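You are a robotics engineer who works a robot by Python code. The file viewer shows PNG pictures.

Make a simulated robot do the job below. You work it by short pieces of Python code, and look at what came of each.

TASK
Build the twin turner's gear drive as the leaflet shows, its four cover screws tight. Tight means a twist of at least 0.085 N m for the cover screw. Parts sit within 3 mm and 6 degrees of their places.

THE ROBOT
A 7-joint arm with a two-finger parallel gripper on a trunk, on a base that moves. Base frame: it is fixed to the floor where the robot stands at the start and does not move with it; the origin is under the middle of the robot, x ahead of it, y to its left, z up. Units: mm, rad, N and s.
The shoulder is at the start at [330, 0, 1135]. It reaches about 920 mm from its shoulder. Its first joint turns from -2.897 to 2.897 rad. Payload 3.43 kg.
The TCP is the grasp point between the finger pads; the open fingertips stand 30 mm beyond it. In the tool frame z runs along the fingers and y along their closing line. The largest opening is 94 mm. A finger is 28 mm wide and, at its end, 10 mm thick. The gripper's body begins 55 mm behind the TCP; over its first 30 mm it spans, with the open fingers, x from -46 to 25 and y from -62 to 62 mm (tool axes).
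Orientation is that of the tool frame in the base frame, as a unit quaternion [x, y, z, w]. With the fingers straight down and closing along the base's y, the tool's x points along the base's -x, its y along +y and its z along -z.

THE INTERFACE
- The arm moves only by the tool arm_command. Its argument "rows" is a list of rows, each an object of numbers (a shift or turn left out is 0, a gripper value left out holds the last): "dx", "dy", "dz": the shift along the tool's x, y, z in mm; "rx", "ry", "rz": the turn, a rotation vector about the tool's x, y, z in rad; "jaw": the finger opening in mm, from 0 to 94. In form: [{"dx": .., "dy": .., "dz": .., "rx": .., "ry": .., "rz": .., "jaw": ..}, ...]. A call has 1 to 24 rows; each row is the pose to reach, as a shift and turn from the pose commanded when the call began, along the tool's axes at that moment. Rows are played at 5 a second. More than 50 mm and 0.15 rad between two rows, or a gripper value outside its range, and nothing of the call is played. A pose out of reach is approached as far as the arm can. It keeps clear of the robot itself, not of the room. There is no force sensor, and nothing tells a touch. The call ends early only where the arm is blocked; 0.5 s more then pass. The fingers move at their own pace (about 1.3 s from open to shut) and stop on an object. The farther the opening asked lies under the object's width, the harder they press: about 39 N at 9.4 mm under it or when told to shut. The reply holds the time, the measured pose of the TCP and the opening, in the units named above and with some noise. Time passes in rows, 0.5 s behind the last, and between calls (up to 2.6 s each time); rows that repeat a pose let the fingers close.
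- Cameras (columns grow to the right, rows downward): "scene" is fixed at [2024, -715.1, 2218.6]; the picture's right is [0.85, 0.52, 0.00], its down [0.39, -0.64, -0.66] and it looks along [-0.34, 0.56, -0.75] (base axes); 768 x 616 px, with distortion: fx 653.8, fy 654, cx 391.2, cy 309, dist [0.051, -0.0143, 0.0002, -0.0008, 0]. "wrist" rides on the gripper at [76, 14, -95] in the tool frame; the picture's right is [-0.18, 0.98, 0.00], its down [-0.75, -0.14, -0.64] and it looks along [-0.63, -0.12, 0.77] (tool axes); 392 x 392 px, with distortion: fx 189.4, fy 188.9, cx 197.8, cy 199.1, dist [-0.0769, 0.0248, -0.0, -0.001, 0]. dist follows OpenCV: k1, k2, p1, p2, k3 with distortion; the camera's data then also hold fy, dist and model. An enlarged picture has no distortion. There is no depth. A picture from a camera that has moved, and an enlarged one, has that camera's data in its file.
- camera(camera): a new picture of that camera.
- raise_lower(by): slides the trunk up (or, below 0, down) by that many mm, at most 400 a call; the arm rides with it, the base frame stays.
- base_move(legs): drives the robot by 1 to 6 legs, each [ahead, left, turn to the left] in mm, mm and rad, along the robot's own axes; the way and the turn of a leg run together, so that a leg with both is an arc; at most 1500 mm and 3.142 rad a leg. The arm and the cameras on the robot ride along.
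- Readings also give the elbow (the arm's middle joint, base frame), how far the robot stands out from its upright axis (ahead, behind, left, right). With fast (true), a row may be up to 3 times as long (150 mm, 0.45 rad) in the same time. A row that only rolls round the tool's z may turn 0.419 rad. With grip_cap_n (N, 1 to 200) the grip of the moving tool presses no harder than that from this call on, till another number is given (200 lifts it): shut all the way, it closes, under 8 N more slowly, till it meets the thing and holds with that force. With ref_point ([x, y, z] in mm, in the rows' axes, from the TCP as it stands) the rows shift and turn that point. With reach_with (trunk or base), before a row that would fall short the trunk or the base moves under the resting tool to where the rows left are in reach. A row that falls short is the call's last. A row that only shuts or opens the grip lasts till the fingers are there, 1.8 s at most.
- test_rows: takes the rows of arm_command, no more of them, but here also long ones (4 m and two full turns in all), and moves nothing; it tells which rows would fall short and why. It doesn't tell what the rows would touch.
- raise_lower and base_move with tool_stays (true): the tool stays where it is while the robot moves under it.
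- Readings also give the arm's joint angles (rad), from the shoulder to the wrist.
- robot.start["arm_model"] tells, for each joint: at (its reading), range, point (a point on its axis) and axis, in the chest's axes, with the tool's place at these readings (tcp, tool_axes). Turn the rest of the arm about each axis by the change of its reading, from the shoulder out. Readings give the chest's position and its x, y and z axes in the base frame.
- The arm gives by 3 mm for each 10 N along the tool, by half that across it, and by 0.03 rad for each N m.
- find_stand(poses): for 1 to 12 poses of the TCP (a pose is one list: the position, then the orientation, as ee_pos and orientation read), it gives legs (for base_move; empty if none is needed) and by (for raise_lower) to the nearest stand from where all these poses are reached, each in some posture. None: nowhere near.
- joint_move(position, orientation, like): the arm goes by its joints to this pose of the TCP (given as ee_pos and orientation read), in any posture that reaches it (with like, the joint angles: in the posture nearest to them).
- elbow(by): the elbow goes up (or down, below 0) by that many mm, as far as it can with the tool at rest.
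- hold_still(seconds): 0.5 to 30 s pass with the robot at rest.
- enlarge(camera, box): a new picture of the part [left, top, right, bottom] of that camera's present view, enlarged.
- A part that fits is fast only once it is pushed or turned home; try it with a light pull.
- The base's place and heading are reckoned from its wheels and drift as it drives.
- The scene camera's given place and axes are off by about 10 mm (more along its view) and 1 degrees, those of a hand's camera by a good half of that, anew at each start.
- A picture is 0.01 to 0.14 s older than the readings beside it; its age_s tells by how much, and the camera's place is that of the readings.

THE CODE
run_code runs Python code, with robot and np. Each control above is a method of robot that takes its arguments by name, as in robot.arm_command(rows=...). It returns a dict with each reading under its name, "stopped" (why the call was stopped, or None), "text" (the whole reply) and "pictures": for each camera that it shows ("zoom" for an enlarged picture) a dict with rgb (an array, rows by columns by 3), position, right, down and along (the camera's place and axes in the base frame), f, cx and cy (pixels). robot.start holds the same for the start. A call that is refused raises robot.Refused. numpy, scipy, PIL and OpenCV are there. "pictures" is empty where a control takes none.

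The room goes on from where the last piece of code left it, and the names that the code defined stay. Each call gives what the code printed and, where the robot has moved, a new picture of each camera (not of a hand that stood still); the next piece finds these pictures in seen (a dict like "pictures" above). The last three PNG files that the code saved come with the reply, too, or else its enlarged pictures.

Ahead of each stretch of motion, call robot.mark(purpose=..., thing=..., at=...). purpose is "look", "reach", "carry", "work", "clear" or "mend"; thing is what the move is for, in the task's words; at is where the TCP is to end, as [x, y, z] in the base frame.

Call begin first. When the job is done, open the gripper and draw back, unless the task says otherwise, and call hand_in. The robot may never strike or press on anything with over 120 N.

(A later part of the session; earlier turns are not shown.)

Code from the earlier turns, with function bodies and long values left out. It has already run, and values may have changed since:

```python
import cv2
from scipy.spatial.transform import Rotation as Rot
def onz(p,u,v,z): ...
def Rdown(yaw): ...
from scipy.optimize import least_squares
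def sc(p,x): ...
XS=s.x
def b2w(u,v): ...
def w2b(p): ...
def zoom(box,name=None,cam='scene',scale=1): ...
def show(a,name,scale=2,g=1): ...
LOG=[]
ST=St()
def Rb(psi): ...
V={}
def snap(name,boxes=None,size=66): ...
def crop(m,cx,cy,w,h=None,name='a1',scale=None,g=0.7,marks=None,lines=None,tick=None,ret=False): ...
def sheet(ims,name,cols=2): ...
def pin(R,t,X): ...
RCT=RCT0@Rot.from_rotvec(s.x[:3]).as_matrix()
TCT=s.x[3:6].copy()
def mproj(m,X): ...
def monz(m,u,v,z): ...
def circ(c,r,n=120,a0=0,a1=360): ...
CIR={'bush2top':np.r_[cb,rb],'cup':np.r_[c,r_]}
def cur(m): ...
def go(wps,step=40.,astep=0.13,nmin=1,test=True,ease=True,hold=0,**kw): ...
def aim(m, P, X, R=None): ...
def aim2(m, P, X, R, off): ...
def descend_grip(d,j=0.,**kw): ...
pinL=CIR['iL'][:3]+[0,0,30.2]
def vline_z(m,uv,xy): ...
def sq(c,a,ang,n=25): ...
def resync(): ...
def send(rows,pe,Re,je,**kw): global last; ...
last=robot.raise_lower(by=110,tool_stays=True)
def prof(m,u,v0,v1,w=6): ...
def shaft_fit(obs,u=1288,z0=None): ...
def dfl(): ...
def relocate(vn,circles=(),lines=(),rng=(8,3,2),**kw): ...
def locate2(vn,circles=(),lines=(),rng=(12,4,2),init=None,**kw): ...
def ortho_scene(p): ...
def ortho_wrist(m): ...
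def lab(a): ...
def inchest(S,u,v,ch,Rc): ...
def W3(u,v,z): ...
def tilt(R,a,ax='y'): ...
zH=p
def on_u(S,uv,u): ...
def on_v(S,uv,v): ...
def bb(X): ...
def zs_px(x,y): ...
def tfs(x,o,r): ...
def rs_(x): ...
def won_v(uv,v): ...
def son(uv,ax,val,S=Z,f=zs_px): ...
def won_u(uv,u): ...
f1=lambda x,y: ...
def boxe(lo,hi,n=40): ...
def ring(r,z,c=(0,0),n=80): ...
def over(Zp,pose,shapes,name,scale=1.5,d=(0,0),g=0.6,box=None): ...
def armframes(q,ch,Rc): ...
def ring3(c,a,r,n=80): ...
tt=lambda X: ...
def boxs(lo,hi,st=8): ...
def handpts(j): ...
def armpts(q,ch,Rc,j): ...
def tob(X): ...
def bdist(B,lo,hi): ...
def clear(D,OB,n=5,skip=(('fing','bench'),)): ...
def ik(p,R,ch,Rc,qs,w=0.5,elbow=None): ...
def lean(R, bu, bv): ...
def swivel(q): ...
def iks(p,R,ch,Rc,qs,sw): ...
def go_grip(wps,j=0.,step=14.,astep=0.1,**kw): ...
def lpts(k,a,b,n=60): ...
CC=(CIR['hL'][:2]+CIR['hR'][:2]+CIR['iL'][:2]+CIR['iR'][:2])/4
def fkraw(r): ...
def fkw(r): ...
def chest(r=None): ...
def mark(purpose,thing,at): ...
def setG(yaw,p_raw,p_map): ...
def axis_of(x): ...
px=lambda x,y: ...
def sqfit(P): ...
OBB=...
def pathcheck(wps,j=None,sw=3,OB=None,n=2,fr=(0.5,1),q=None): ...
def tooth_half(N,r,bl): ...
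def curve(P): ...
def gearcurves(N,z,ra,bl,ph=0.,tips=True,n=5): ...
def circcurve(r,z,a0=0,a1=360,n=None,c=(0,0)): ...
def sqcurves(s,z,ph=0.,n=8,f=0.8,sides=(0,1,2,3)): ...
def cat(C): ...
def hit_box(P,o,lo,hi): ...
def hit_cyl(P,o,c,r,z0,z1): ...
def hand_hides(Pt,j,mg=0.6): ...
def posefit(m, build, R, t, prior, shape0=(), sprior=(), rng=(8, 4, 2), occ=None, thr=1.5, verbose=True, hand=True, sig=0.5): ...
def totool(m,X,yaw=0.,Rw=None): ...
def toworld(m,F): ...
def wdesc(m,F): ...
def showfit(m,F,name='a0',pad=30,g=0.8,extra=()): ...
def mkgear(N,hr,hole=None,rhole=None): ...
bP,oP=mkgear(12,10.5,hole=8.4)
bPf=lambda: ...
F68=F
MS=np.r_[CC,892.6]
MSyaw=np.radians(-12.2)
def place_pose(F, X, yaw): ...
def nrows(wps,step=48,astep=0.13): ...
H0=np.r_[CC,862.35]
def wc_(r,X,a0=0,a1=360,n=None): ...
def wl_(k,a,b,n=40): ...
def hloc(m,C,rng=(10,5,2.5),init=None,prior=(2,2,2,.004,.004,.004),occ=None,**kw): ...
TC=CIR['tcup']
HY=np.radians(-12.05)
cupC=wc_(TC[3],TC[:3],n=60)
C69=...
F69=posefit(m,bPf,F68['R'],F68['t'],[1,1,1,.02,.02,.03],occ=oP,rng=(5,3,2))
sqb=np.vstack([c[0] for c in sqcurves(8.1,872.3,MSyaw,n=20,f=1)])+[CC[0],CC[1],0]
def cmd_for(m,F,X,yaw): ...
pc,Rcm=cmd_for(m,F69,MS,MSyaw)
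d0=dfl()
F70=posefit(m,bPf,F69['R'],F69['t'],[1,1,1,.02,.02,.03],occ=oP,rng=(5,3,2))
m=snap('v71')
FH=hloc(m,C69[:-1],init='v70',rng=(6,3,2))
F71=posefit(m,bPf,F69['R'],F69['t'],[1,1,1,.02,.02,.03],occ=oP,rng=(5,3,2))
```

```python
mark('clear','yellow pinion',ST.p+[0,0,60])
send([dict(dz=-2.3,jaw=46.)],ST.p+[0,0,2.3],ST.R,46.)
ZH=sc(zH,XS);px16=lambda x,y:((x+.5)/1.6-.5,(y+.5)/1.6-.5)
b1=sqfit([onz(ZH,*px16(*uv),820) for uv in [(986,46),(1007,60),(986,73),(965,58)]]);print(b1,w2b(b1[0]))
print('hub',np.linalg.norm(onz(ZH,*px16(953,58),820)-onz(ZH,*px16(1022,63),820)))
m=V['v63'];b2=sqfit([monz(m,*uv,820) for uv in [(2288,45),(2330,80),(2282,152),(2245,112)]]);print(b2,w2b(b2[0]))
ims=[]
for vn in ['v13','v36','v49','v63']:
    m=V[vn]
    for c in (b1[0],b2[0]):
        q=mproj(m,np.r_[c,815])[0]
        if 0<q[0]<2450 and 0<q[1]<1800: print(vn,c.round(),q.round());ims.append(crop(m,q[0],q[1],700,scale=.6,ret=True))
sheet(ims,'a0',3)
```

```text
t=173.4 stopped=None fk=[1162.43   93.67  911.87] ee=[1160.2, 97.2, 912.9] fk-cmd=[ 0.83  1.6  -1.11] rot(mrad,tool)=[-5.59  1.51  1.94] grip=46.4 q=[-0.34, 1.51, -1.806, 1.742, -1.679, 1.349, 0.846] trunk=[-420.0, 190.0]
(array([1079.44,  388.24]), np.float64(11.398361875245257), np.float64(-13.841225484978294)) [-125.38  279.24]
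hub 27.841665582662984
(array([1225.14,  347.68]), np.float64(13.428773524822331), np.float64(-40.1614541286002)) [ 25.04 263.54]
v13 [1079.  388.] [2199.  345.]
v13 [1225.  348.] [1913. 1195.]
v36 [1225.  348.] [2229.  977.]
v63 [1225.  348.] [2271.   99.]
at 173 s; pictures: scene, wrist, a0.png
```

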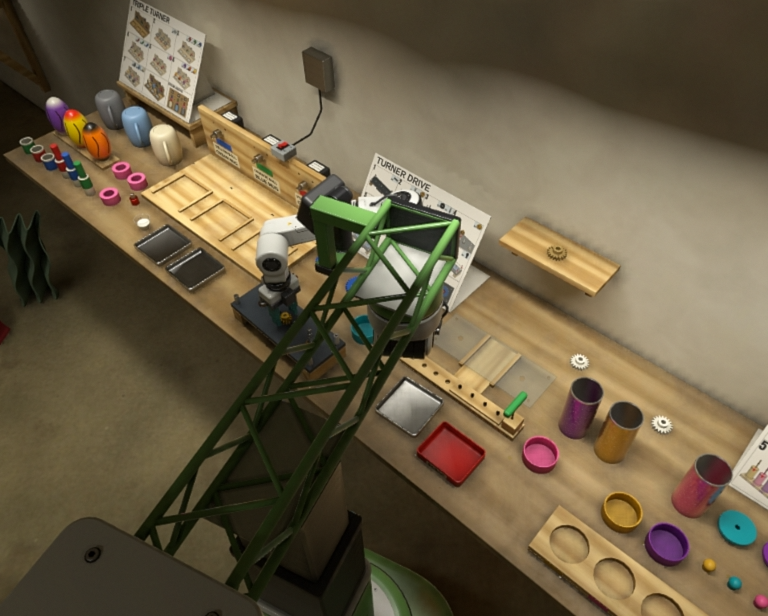

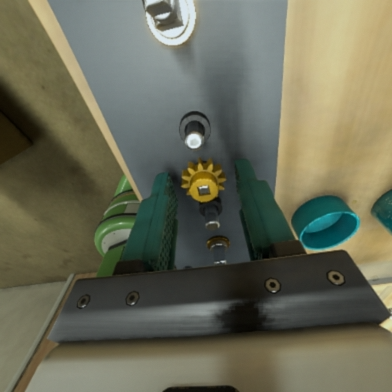

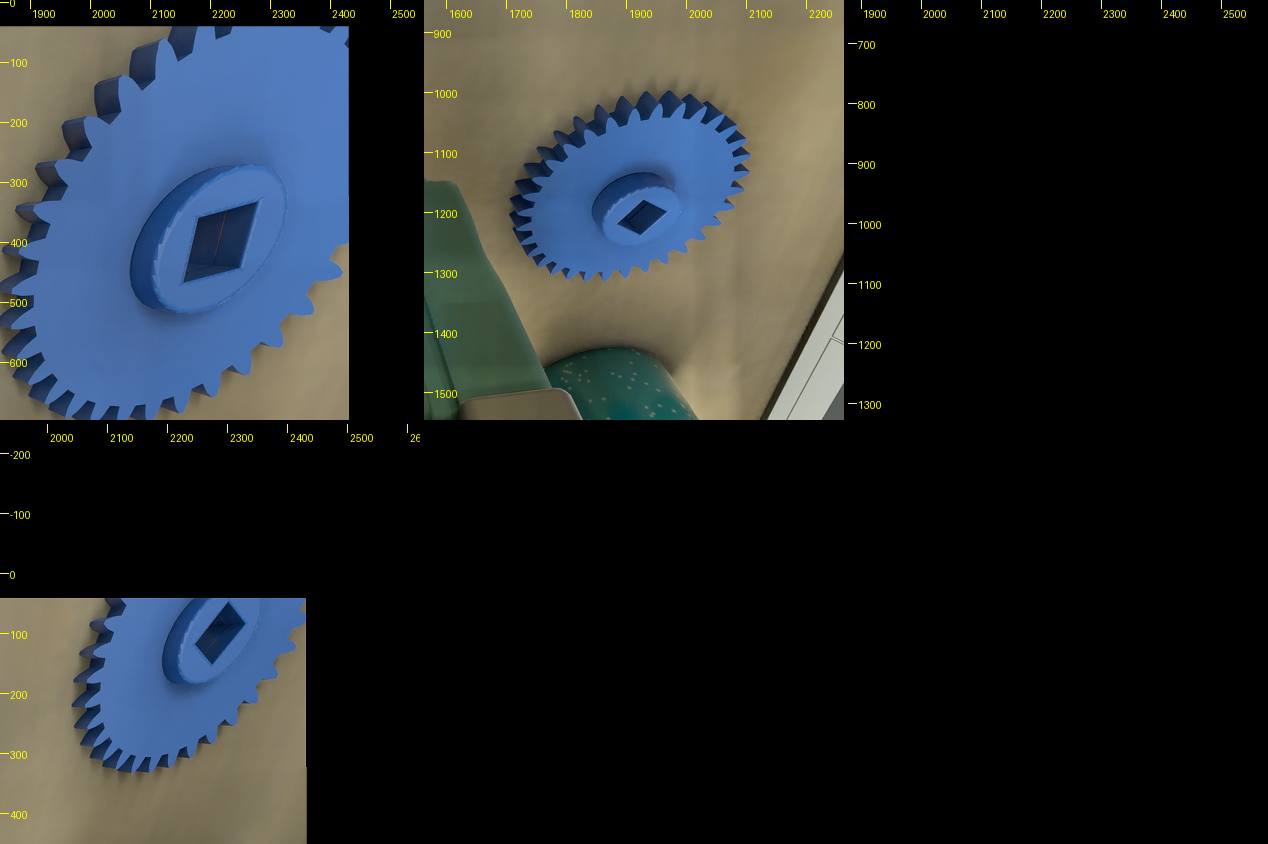

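```python
m=V['v13']
bB,oB=mkgear(32,14,hole=12.7)
BL={}
for nm,cs in [('b1',[(2180,360),(2283,329),(2250,443),(2156,467)]),('b2',[(1932,1178),(1967,1196),(1923,1237),(1886,1217)])]:
    s_=sqfit([monz(m,*uv,820.3) for uv in cs]);print(s_)
    R_,t_=totool(m,np.r_[s_[0],800.5],np.radians(s_[2]))
    F=posefit(m,bB,R_,t_,[2,2,0.5,.004,.004,.03],[42.5,0.65,14,20,12.7,10],[.3,.3,.5,.5,.5,.02],occ=oB,rng=(12,6,3,2));print(wdesc(m,F));showfit(m,F,'a0' if nm=='b1' else 'a1');BL[nm]=toworld(m,F);SHB=F['shape']
```

```text
(array([1086.  ,  388.05]), np.float64(12.63702718643906), np.float64(-8.545664630629906))
posefit v13 t [ 50.76 144.91 124.77] drot deg [-0.13 -0.04 -0.24] shape [42.45  0.79 13.95 19.97 12.46 10.  ] n 325/334/349 rms 0.34
(array([1086.05,  388.15,  799.64]), 'yaw -8.78', 'tilt', array([-0.02,  0.14]))
(array([1224.9 ,  348.33]), np.float64(12.186990927254184), np.float64(40.507230890919494))
posefit v13 t [-93.55 133.03 124.42] drot deg [-0.07  0.06  0.92] shape [42.47  0.71 13.9  20.36 12.46 10.  ] n 469/476/486 rms 0.26
(array([1225.2 ,  348.1 ,  799.76]), 'yaw 41.42', 'tilt', array([-0.  ,  0.09]))
at 173 s; pictures: a0.png, a1.png
```

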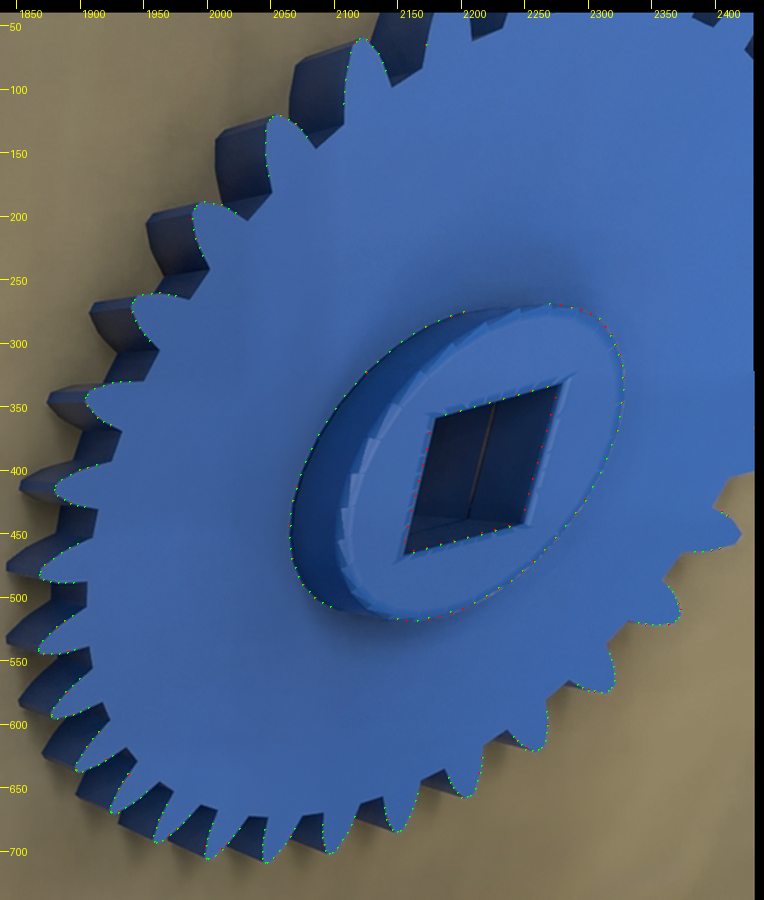

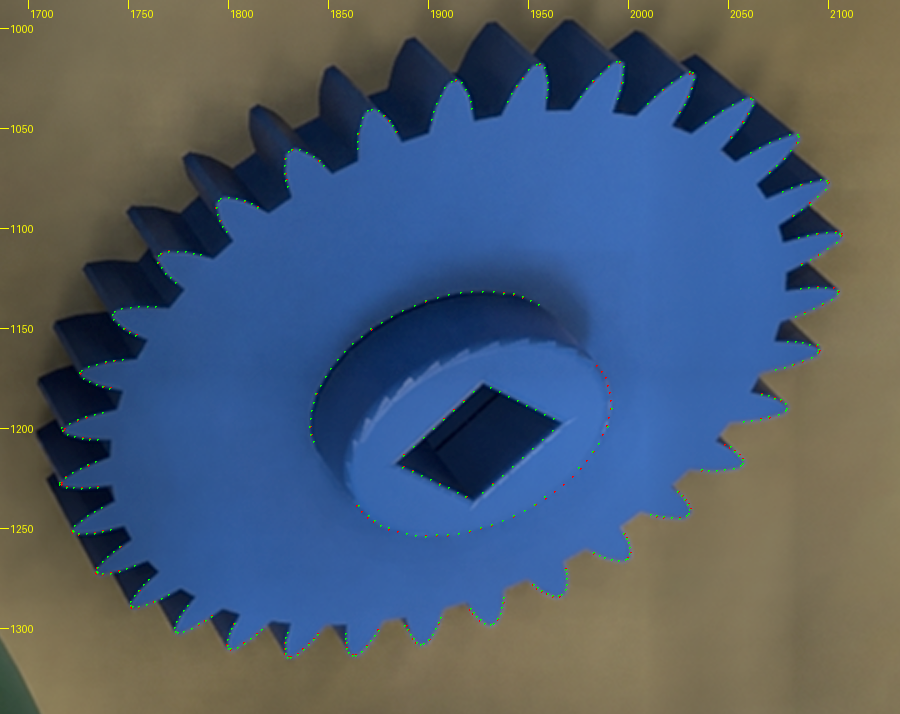

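```python
X2=BL['b2'][1].copy();X2[2]=800.3;Rg=Rdown(np.radians(-48.6))
go((ST.p+[0,0,42],None),step=25,ease=False)
mark('reach','blue gear',X2+[0,0,41.5])
w=[(W3(8,70,968),Rb(-10)),(W3(20,215,935),Rg),(X2+[0,0,72],Rg,None,28)]
pathcheck(w,j=46,fr=(0.5,1))
go(w,step=42)
m=snap('v72');show(m['rgb'],'a0',0.5,0.7)
R_,t_=totool(m,X2,np.radians(-48.6))
F72=posefit(m,bB,R_,t_,[3,3,2,.004,.004,.03],[42.47,0.75,13.93,20.1,12.46,10],[.03,.2,.2,.3,.2,.02],occ=oB,rng=(14,8,4,2));print(wdesc(m,F72));showfit(m,F72,'a1')
```

```text
t=174.2 stopped=None fk=[1163.03   93.25  953.93] ee=[1159.4, 95.7, 955.1] fk-cmd=[ 1.43  1.19 -1.04] rot(mrad,tool)=[-5.37 -0.26 -0.11] grip=46.4 q=[-0.33, 1.571, -1.749, 1.772, -1.611, 1.396, 0.848] trunk=[-420.0, 190.0]
[  6.5  35.5 961.5] e0.0 d453 q7 0.83 [(11.5, 'fing', 'shafts'), (35.4, 'fing', 'housing')]
[  8.  70. 968.] e0.0 d457 q7 0.81 [(27.0, 'fing', 'shafts'), (42.0, 'fing', 'housing')]
[ 14.  142.5 951.5] e0.0 d475 q7 0.87 [(44.7, 'fing', 'housing'), (86.9, 'body', 'teal')]
[ 20. 215. 935.] e0.0 d503 q7 0.93 [(49.1, 'body', 'teal'), (55.8, 'fing', 'teal')]
[ 22.5 239.5 903.6] e0.0 d519 q7 0.85 [(37.8, 'body', 'teal'), (50.4, 'cam', 'leaf1')]
[ 25.  264.  872.3] e0.0 d538 q7 0.77 [(10.7, 'cam', 'leaf1'), (35.3, 'body', 'teal')]
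 t=176.6 stopped=None fk=[1226.88  347.33  871.65] ee=[1228.3, 348.2, 871.6] fk-cmd=[ 1.68 -0.77 -0.65] rot(mrad,tool)=[ 0.71 -2.57 -3.59] grip=46.4 q=[0.054, 1.463, -1.852, 1.422, -1.637, 1.279, 0.773] trunk=[-420.0, 190.0]
posefit v72 t [ 0.91  0.41 71.55] drot deg [-0.77 -0.56  1.98] shape [42.47  0.85 14.12 21.31 12.14  9.99] n 153/194/407 rms 0.57
(array([1226.67,  348.11,  800.1 ]), 'yaw -46.62', 'tilt', array([0.19, 0.93]))
at 177 s; pictures: scene, wrist, a0.png, a1.png
```

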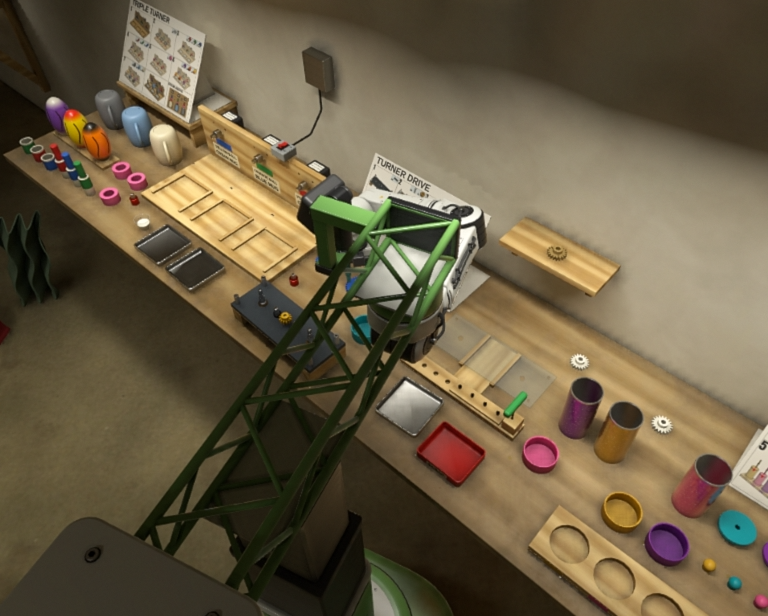

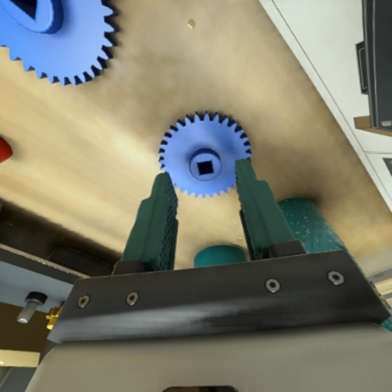

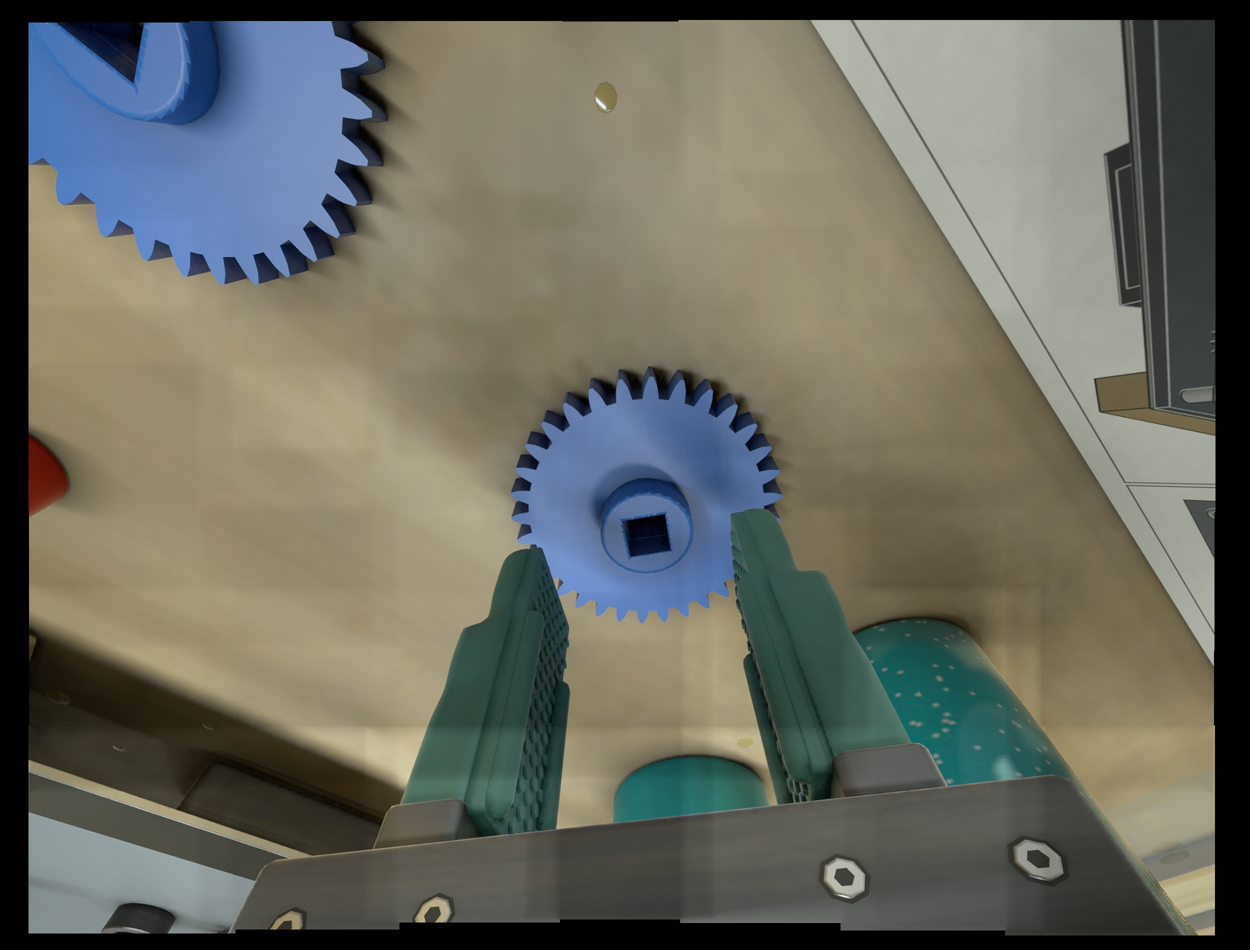

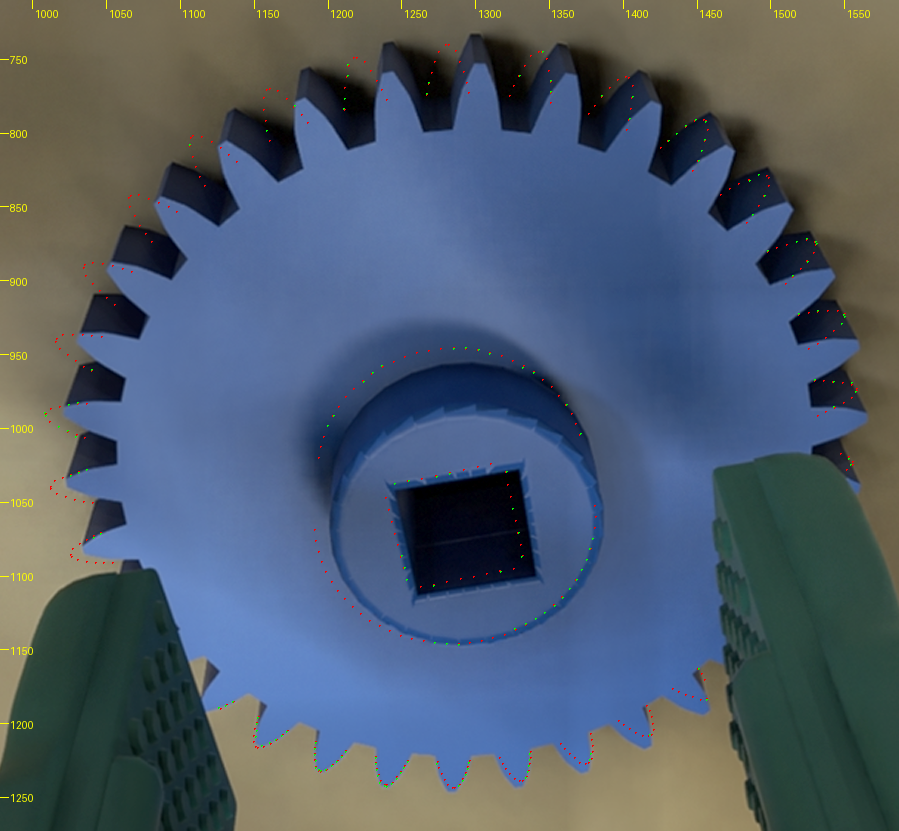

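```python
for k in ('leaf1','leaf2'): OBB.pop(k,None)
for i in range(6): OBB['leaf%d'%i]=((-135,365+i*25.5,800),(278,560,800+(i+1)*43.5))
m=V['v72']
s_=sqfit([monz(m,*uv,820.3) for uv in [(1245,1041),(1330,1028),(1341,1100),(1259,1112)]]);print(s_)
R_,t_=totool(m,np.r_[s_[0],800.3],np.radians(-48.6))
F72=posefit(m,bB,R_,t_,[3,3,2,.004,.004,.03],[42.47,0.75,13.93,20.1,12.46,10],[.03,.2,.2,.3,.2,.02],occ=oB,rng=(7,4,2));print(wdesc(m,F72));showfit(m,F72,'a1')
```

```text
(array([1228.41,  348.01]), np.float64(12.530867036240359), np.float64(40.50499888160655))
posefit v72 t [-0.78  1.58 72.27] drot deg [-0.03  0.19 -0.13] shape [42.49  0.74 13.93 20.25 12.56 10.  ] n 402/404/407 rms 0.31
(array([1228.66,  347.62,  799.39]), 'yaw -48.73', 'tilt', array([ 0.14, -0.12]))
at 177 s; pictures: a1.png
```

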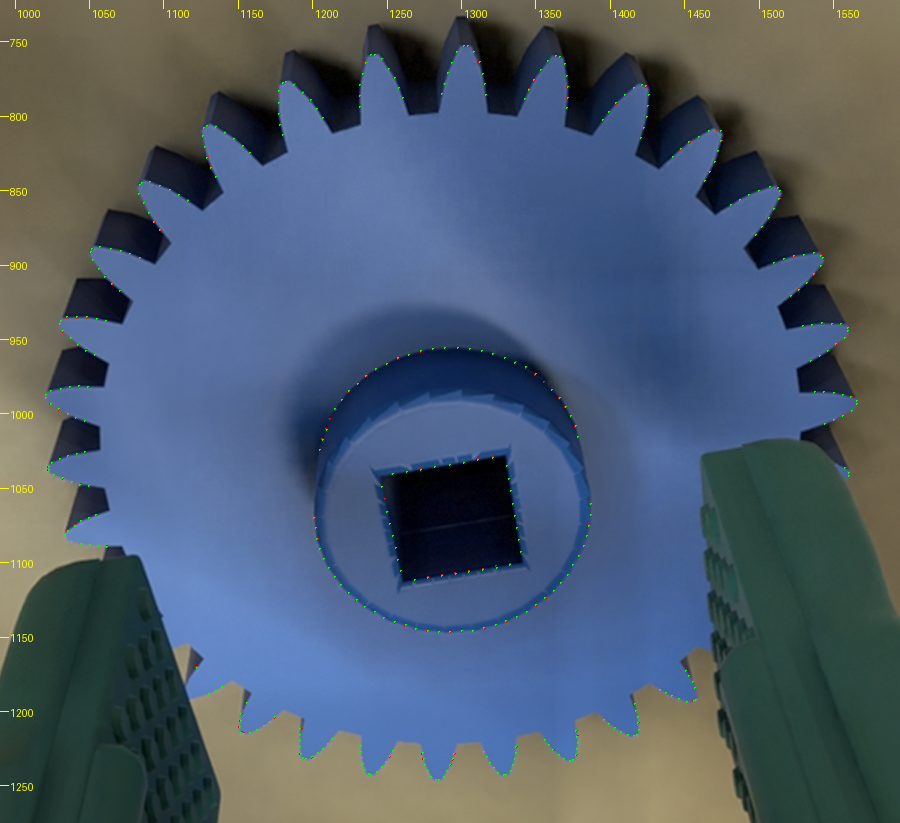

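```python
SHB=F72['shape'];bBf=lambda:bB(*SHB)
Rw,Xw=toworld(m,F72);pc,Rcm=aim(m,(0,0,41.3),Xw,Rdown(np.radians(-48.7)))
go_grip((pc,Rcm),0,step=11)
m=snap('v73',[(110,90,300,280)])
R_,t_=totool(m,Xw,np.radians(-48.7))
F73=posefit(m,bBf,R_,np.array([0,0,41.3]),[3,3,3,.01,.01,.03],occ=oB,rng=(12,6,3,2));print(wdesc(m,F73));showfit(m,F73,pad=50)
```

```text
t=178.6 stopped=None fk=[1228.17  347.98  839.04] ee=[1231.3, 348.8, 840.1] fk-cmd=[ 1.19 -0.41 -2.29] rot(mrad,tool)=[ 0.98 -0.69 -0.33] grip=26.6 q=[0.045, 1.415, -1.883, 1.384, -1.674, 1.236, 0.77] trunk=[-420.0, 190.0]
posefit v73 t [-2.1   0.21 42.53] drot deg [ 0.67 -4.07  0.2 ] shape [] n 120/148/345 rms 0.53
(array([1229.65,  346.59,  796.5 ]), 'yaw -48.52', 'tilt', array([-3.19,  2.61]))
at 179 s; pictures: scene, wrist, a0.png
```

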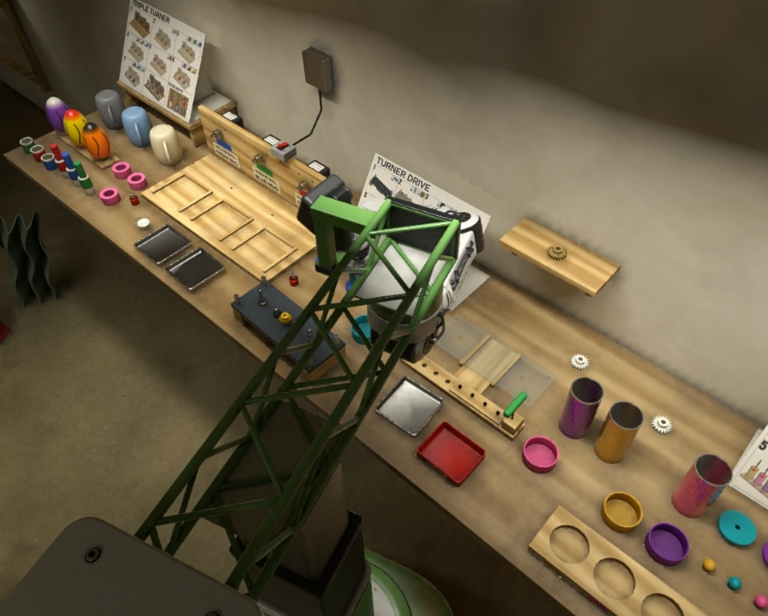

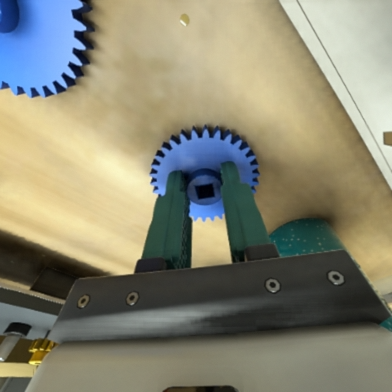

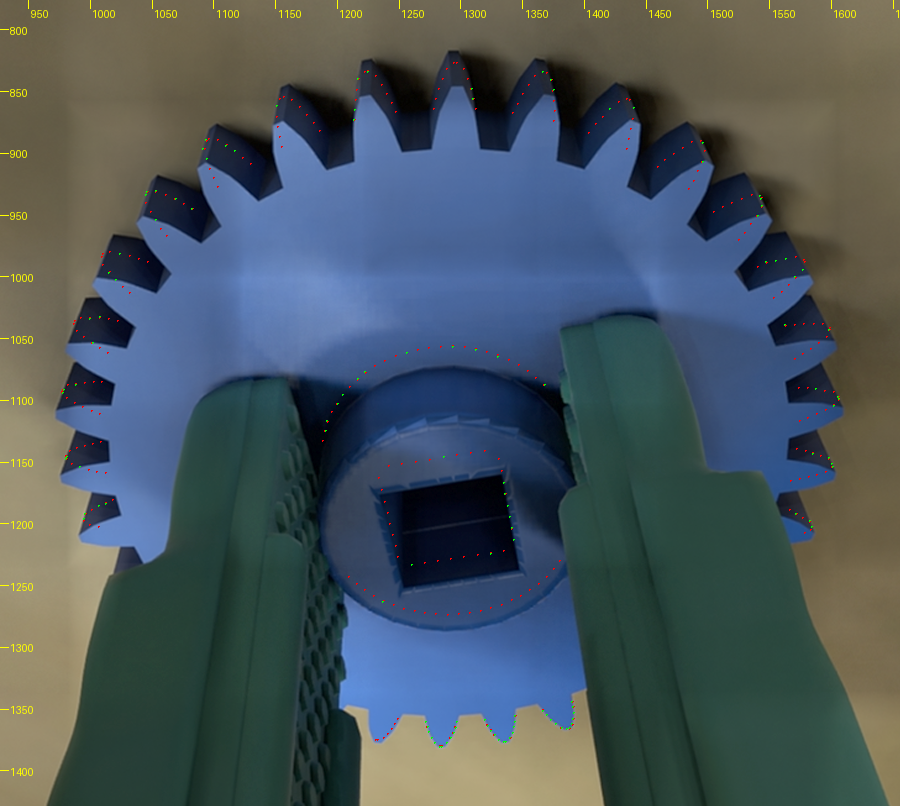

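```python
def coarse(m,build,R,t,occ=None,span=(4,3,3),st=0.5,yaws=(0,),sig=1.5,hand=True):
    P,T=cat(build());Pt=P@R.T+t;uv=pin(RCT,TCT,Pt)
    ok=(uv[:,0]>110)&(uv[:,0]<2380)&(uv[:,1]>100)&(uv[:,1]<1800)
    if hand: ok&=~hand_hides(Pt,m['grip']+1.0)
    if occ: ok&=~occ(P,R.T@(TCT-t))
    P,T=P[ok],T[ok];x0,y0=np.maximum(uv[ok].min(0).astype(int)-90,0);x1,y1=uv[ok].max(0).astype(int)+90
    a=np.sqrt(m['rgb'][y0:y1,x0:x1].astype(np.float32)+4)*16;a=cv2.GaussianBlur(a,(0,0),sig)
    gx=cv2.Sobel(a,cv2.CV_32F,1,0)/8;gy=cv2.Sobel(a,cv2.CV_32F,0,1)/8;best=(-1,)
    G=np.stack(np.meshgrid(*[np.arange(-s,s+1e-6,st if i<2 else 2*st) for i,s in enumerate(span)],indexing='ij'),-1).reshape(-1,3)
    for yw in yaws:
        Ry=R@Rot.from_euler('z',yw).as_matrix();Pt=P@Ry.T+t;u0=pin(RCT,TCT,Pt);tn=pin(RCT,TCT,Pt+.05*T@Ry.T)-u0;tn/=np.linalg.norm(tn,axis=1)[:,None]
        for d in G:
            u=pin(RCT,TCT,Pt+d);i=np.clip(np.rint(u[:,1]-y0).astype(int),0,a.shape[0]-1);j=np.clip(np.rint(u[:,0]-x0).astype(int),0,a.shape[1]-1)
            s=np.minimum(np.linalg.norm(gx[i,j]*tn[:,1:2]-gy[i,j]*tn[:,0:1],axis=1),10).mean()
            if s>best[0]: best=(s,Ry,t+d)
    return best[1],best[2]
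R_,t_=coarse(m,bBf,R_,np.array([0,0,40.5]),oB);print(t_)
F73=posefit(m,bBf,R_,t_,[3,3,3,.01,.01,.03],occ=oB,rng=(5,3,2));print(wdesc(m,F73),F73['R'].round(3));showfit(m,F73,pad=50)
```

```text
[-2.   0.  40.5]
posefit v73 t [-1.72  0.05 39.99] drot deg [-0.01  0.12  0.21] shape [] n 332/339/341 rms 0.36
(array([1229.28,  346.76,  799.05]), 'yaw -48.49', 'tilt', array([ 0.08, -0.09])) [[-1.    0.01 -0.  ]
 [ 0.01  1.   -0.  ]
 [ 0.   -0.   -1.  ]]
at 179 s; pictures: a0.png
```

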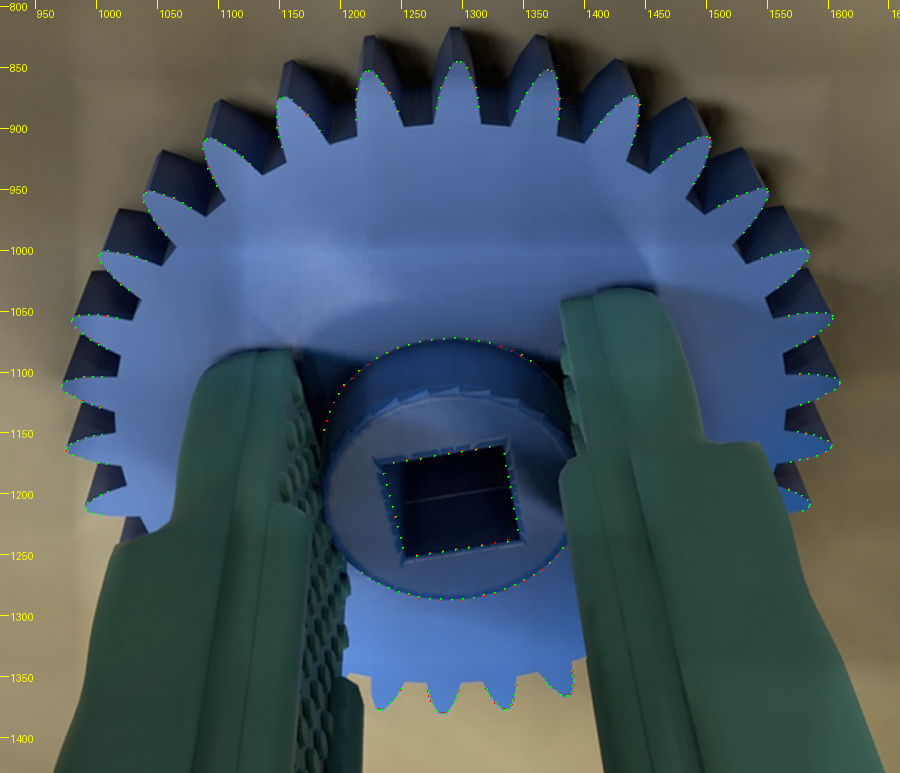

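```python
m=V['v63']
ims=[crop(m,1262,820,160,180,scale=4.5,ret=True,lines=[mproj(m,np.vstack([c[0] for c in sqcurves(s,z,HY,n=14,f=1)])+[*CIR['hR'][:2],0]) for s,z in ((12,872.6),(12,892),(8,918))])]
m=V['v69'];ims.append(crop(m,1100,170,280,315,scale=720/280,ret=True,lines=[mproj(m,np.vstack([c[0] for c in sqcurves(s,z,HY,n=14,f=1)])+[*CIR['hL'][:2],0]) for s,z in ((12,872.6),(12,892),(8,918))]))
sheet(ims,'a1',2)
SR=np.r_[CIR['hR'][:2],919.5];SL=np.r_[CIR['hL'][:2],919.5]
ph_,Rh=place_pose(F73,SR+[0,0,7],HY)
mark('carry','blue gear',ph_-[0,0,54])
w=[(ST.p+[0,0,25],None,None,20),(W3(25,225,925),None),(W3(45,130,978),Rb(-20)),(W3(95,15,980),Rh),(ph_,Rh,None,15)]
pathcheck(w,j=28,fr=(1,))
go(w,step=40)
m=snap('v74');show(m['rgb'],'a0',0.5,0.7)
```

```text
[ 26.7 264.6 866.3] e0.0 d538 q7 0.77 [(33.4, 'body', 'teal'), (46.6, 'flange', 'teal')]
[ 25. 225. 925.] e0.0 d505 q7 0.91 [(39.5, 'body', 'teal'), (56.4, 'fing', 'teal')]
[ 45. 130. 978.] e0.0 d439 q7 0.87 [(61.4, 'fing', 'housing'), (87.4, 'fing', 'teal')]
[ 95.  15. 980.] e0.0 d362 q7 0.98 [(30.0, 'fing', 'shafts'), (54.0, 'fing', 'housing')]
[103.8  -3.  966.5] e0.0 d353 q7 1.05 [(16.5, 'fing', 'shafts'), (40.5, 'fing', 'housing')]
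 t=181.3 stopped=None fk=[1258.26   73.22  965.62] ee=[1256.9, 74.3, 965.1] fk-cmd=[-0.05  1.52 -0.86] rot(mrad,tool)=[-1.48 -1.58  0.66] grip=0.1 q=[-0.187, 1.611, -1.751, 2.119, -1.63, 1.398, 1.061] trunk=[-420.0, 190.0]
at 181 s; pictures: scene, wrist, a1.png, a0.png
```

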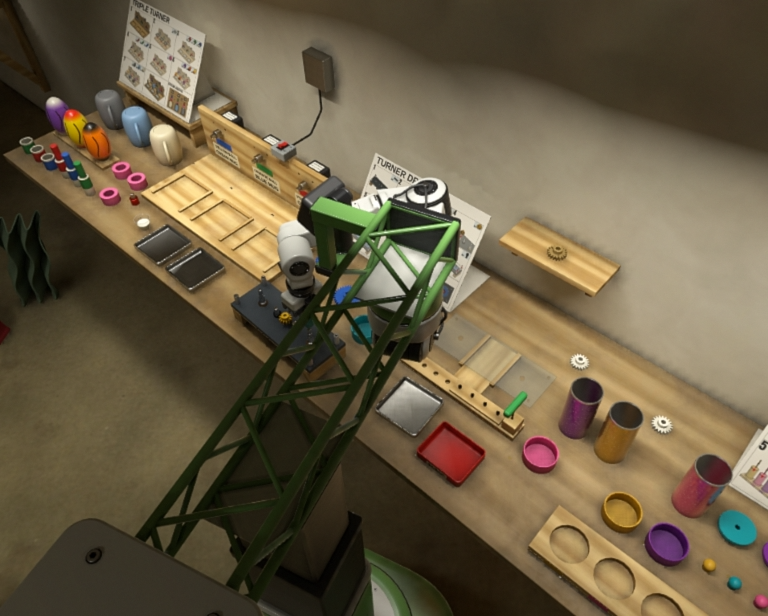

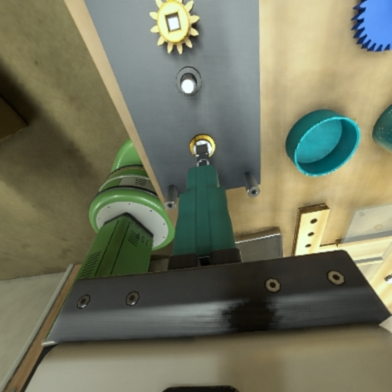

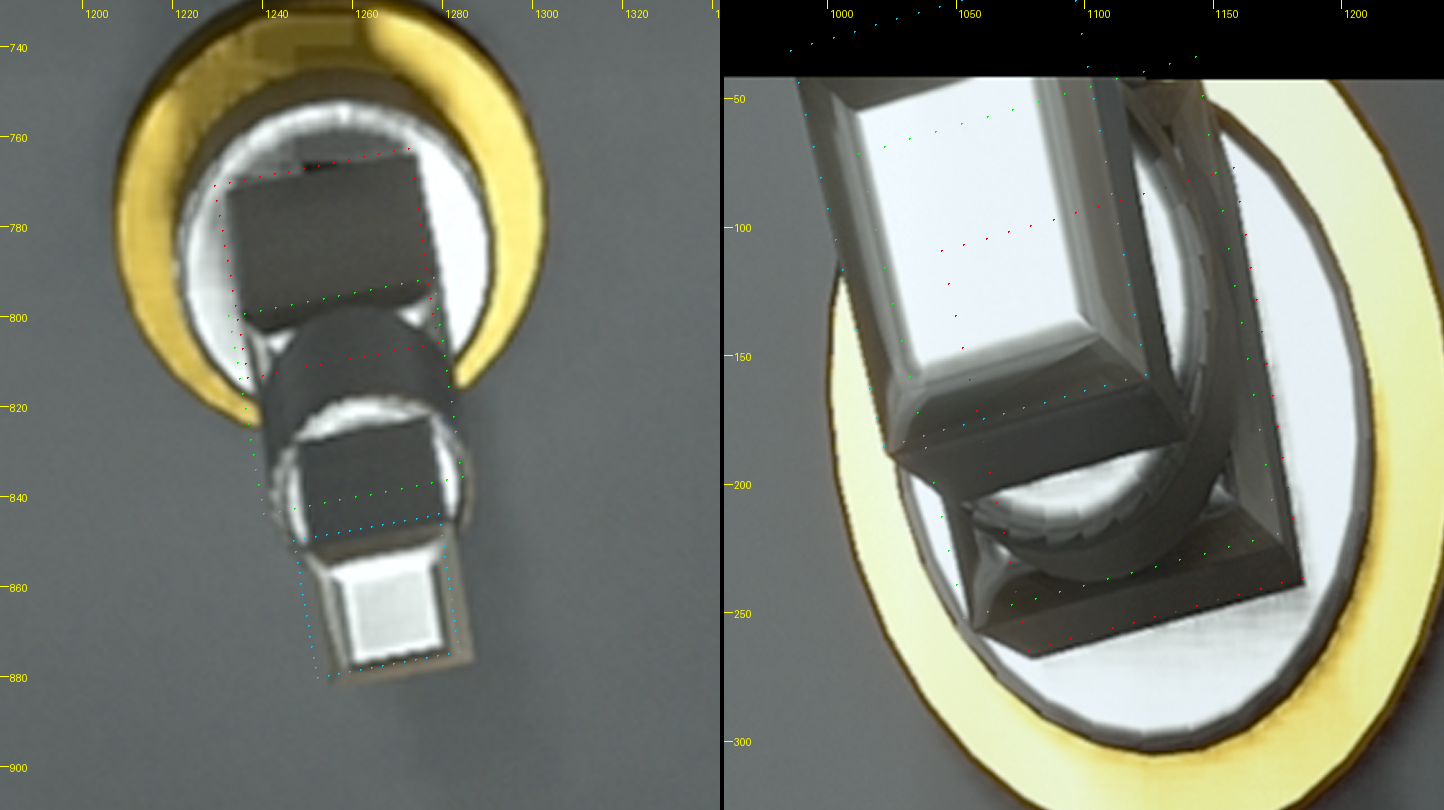

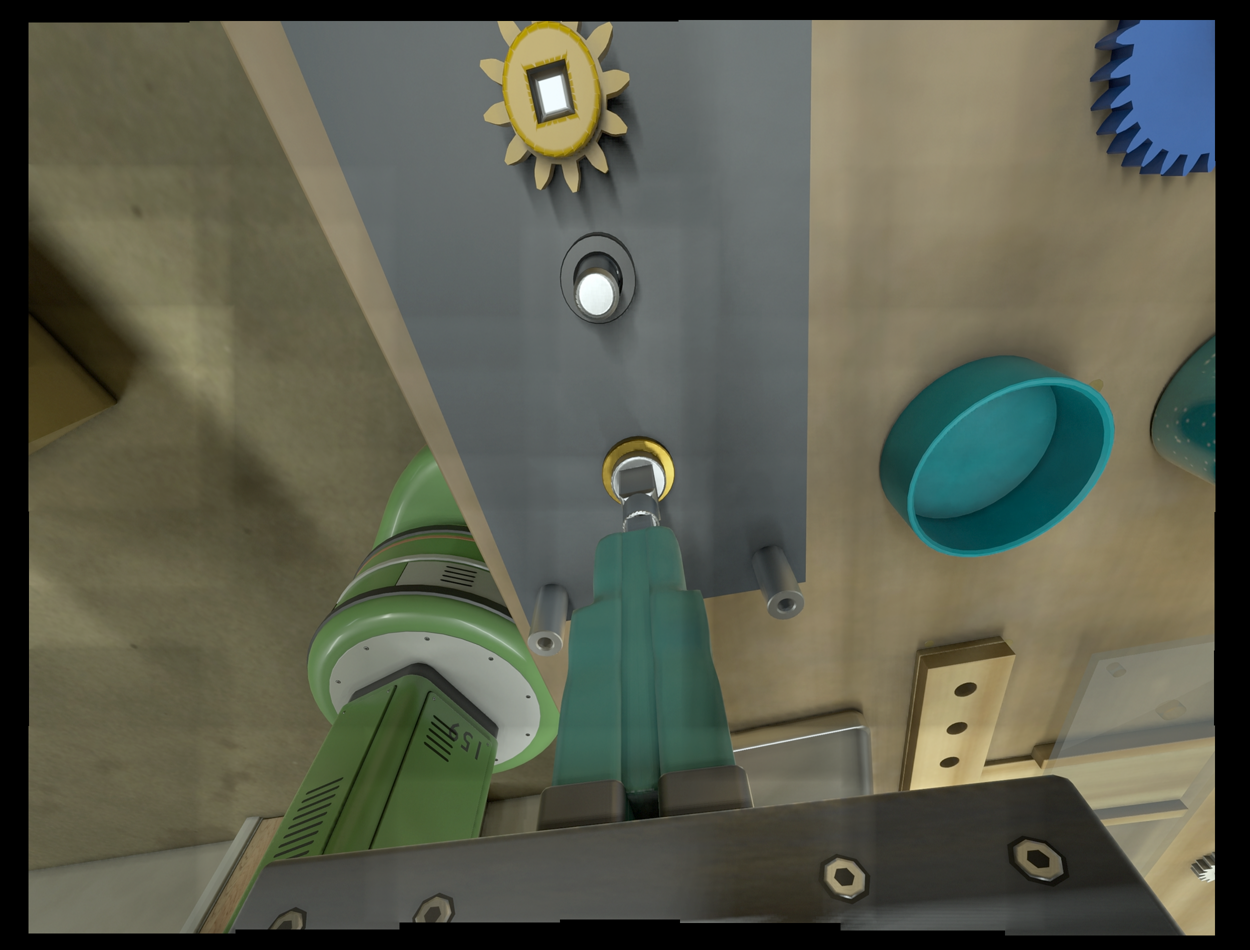

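```python
m=V['v74']
C74=wl_('eF',-70,60)+wl_('eB',-110,65)+cupC+wc_(3.67,CIR['pRF'][:3],n=20)+wc_(3.67,CIR['pRB'][:3],n=20)
FH=hloc(m,C74)
T_=np.array([monz(m,*(np.array(uv)*2),810) for uv in [(1104,44),(1097,65),(1097,87),(1100,108),(1105,126),(1116,141),(1131,153),(1148,160),(1168,164),(1190,162)]])
s=least_squares(lambda x:np.linalg.norm(T_[:,:2]-x[:2],axis=1)-42.5,b2w(15,215));print(s.x,w2b(s.x),s.fun.round(1))
crop(m,2280,200,340,340,'a0',scale=2.5)
p=zoom([300,240,400,345],None);show(p['rgb'],'a1',1.4,0.7)
print([ (L_['r']['time'],L_['r']['grip_width']) for L_ in LOG[-4:]]);print(last['text'])
```

```text
posefit v74 t [-0.25  0.6   0.18] drot deg [0.05 0.02 0.08] shape [] n 149/161/174 rms 0.28
  tool [1257.89   72.68  965.8 ] tool-fk [-0.37 -0.54  0.18] tool-cmd [-0.42  0.98 -0.68] rot-fk deg [-0.05 -0.02 -0.08]
[1214.12  293.26] [ 23.25 208.05] [-1.1  0.3  0.3  0.3  0.5  0.1 -0.2 -0.3 -0.1 -0.1]
[(174.2, 46.4), (176.6, 46.4), (178.6, 26.6), (181.3, 0.1)]
time: 181.3
ee_pos: [1256.9, 74.3, 965.1]
orientation: [0.121, 0.993, -0.001, 0.0]
grip_width: 0.1
joint angles: [-0.187, 1.611, -1.751, 2.119, -1.63, 1.398, 1.061]
elbow: [1457.2, 328.9, 1229.1]
joints allow a turn about the tool's z of: [1.92, -4.014]
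trunk travel left (down, up): [-420.0, 190.0]
robot x, y, heading: [1621.6, -346.6, 1.651]
stands out: [762.0, 450.0, 422.0, 343.0]
chest position: [1592.1, -17.8, 1221.5]
chest axes: [[-0.0847, 0.9964, -0.0002], [-0.9964, -0.0847, -0.0001], [-0.0001, 0.0001, 1.0]]
at 181 s; pictures: a0.png, a1.png
```

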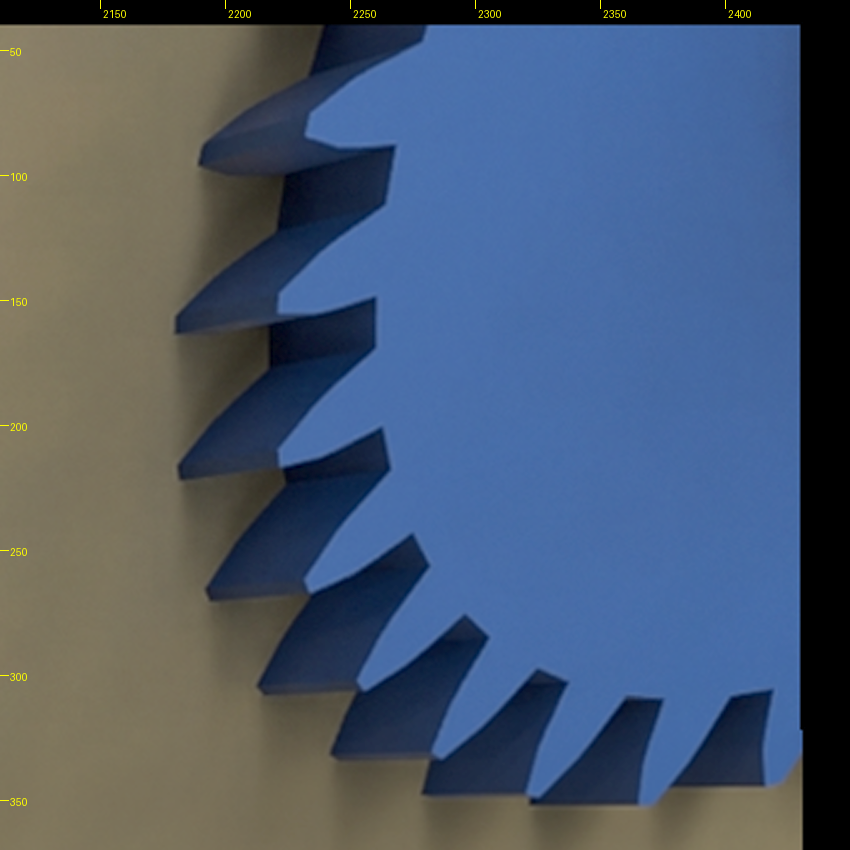

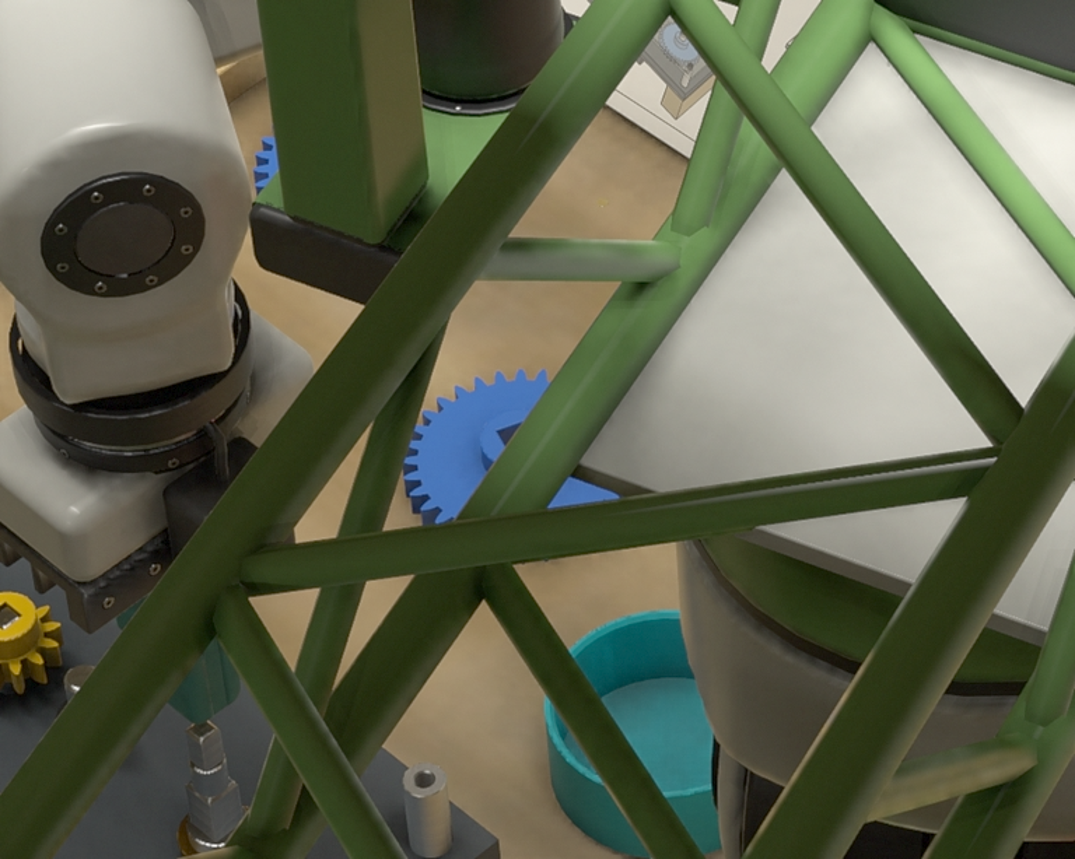

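```python
X2=np.r_[s.x,799.6];Rg=Rdown(np.radians(-43))
mark('mend','blue gear',X2+[0,0,31])
w=[(W3(85,50,975),Rb(-8),94),(W3(40,165,945),Rg,94),(X2+[0,0,68],Rg,94,28)]
pathcheck(w,j=94,fr=(1,))
go(w,step=38)
m=snap('v75');show(m['rgb'],'a0',0.5,0.7)
crop(m,1285,1020,300,300,'a1')
```

```text
[ 85.  50. 975.] e0.0 d375 q7 0.96 [(25.0, 'fing', 'shafts'), (49.0, 'fing', 'housing')]
[ 40. 165. 945.] e0.0 d459 q7 1.00 [(31.7, 'fing', 'teal'), (42.4, 'body', 'teal')]
[ 23.3 208.  867.6] e0.0 d510 q7 0.84 [(38.4, 'body', 'teal'), (41.5, 'fing', 'teal')]
 t=183.9 stopped=None fk=[1216.73  296.96  866.11] ee=[1219.4, 298.1, 865.8] fk-cmd=[ 2.61  3.7  -1.49] rot(mrad,tool)=[0.32 2.19 0.58] grip=94.2 q=[0.016, 1.466, -1.869, 1.538, -1.672, 1.269, 0.84] trunk=[-420.0, 190.0]
at 184 s; pictures: scene, wrist, a0.png, a1.png
```

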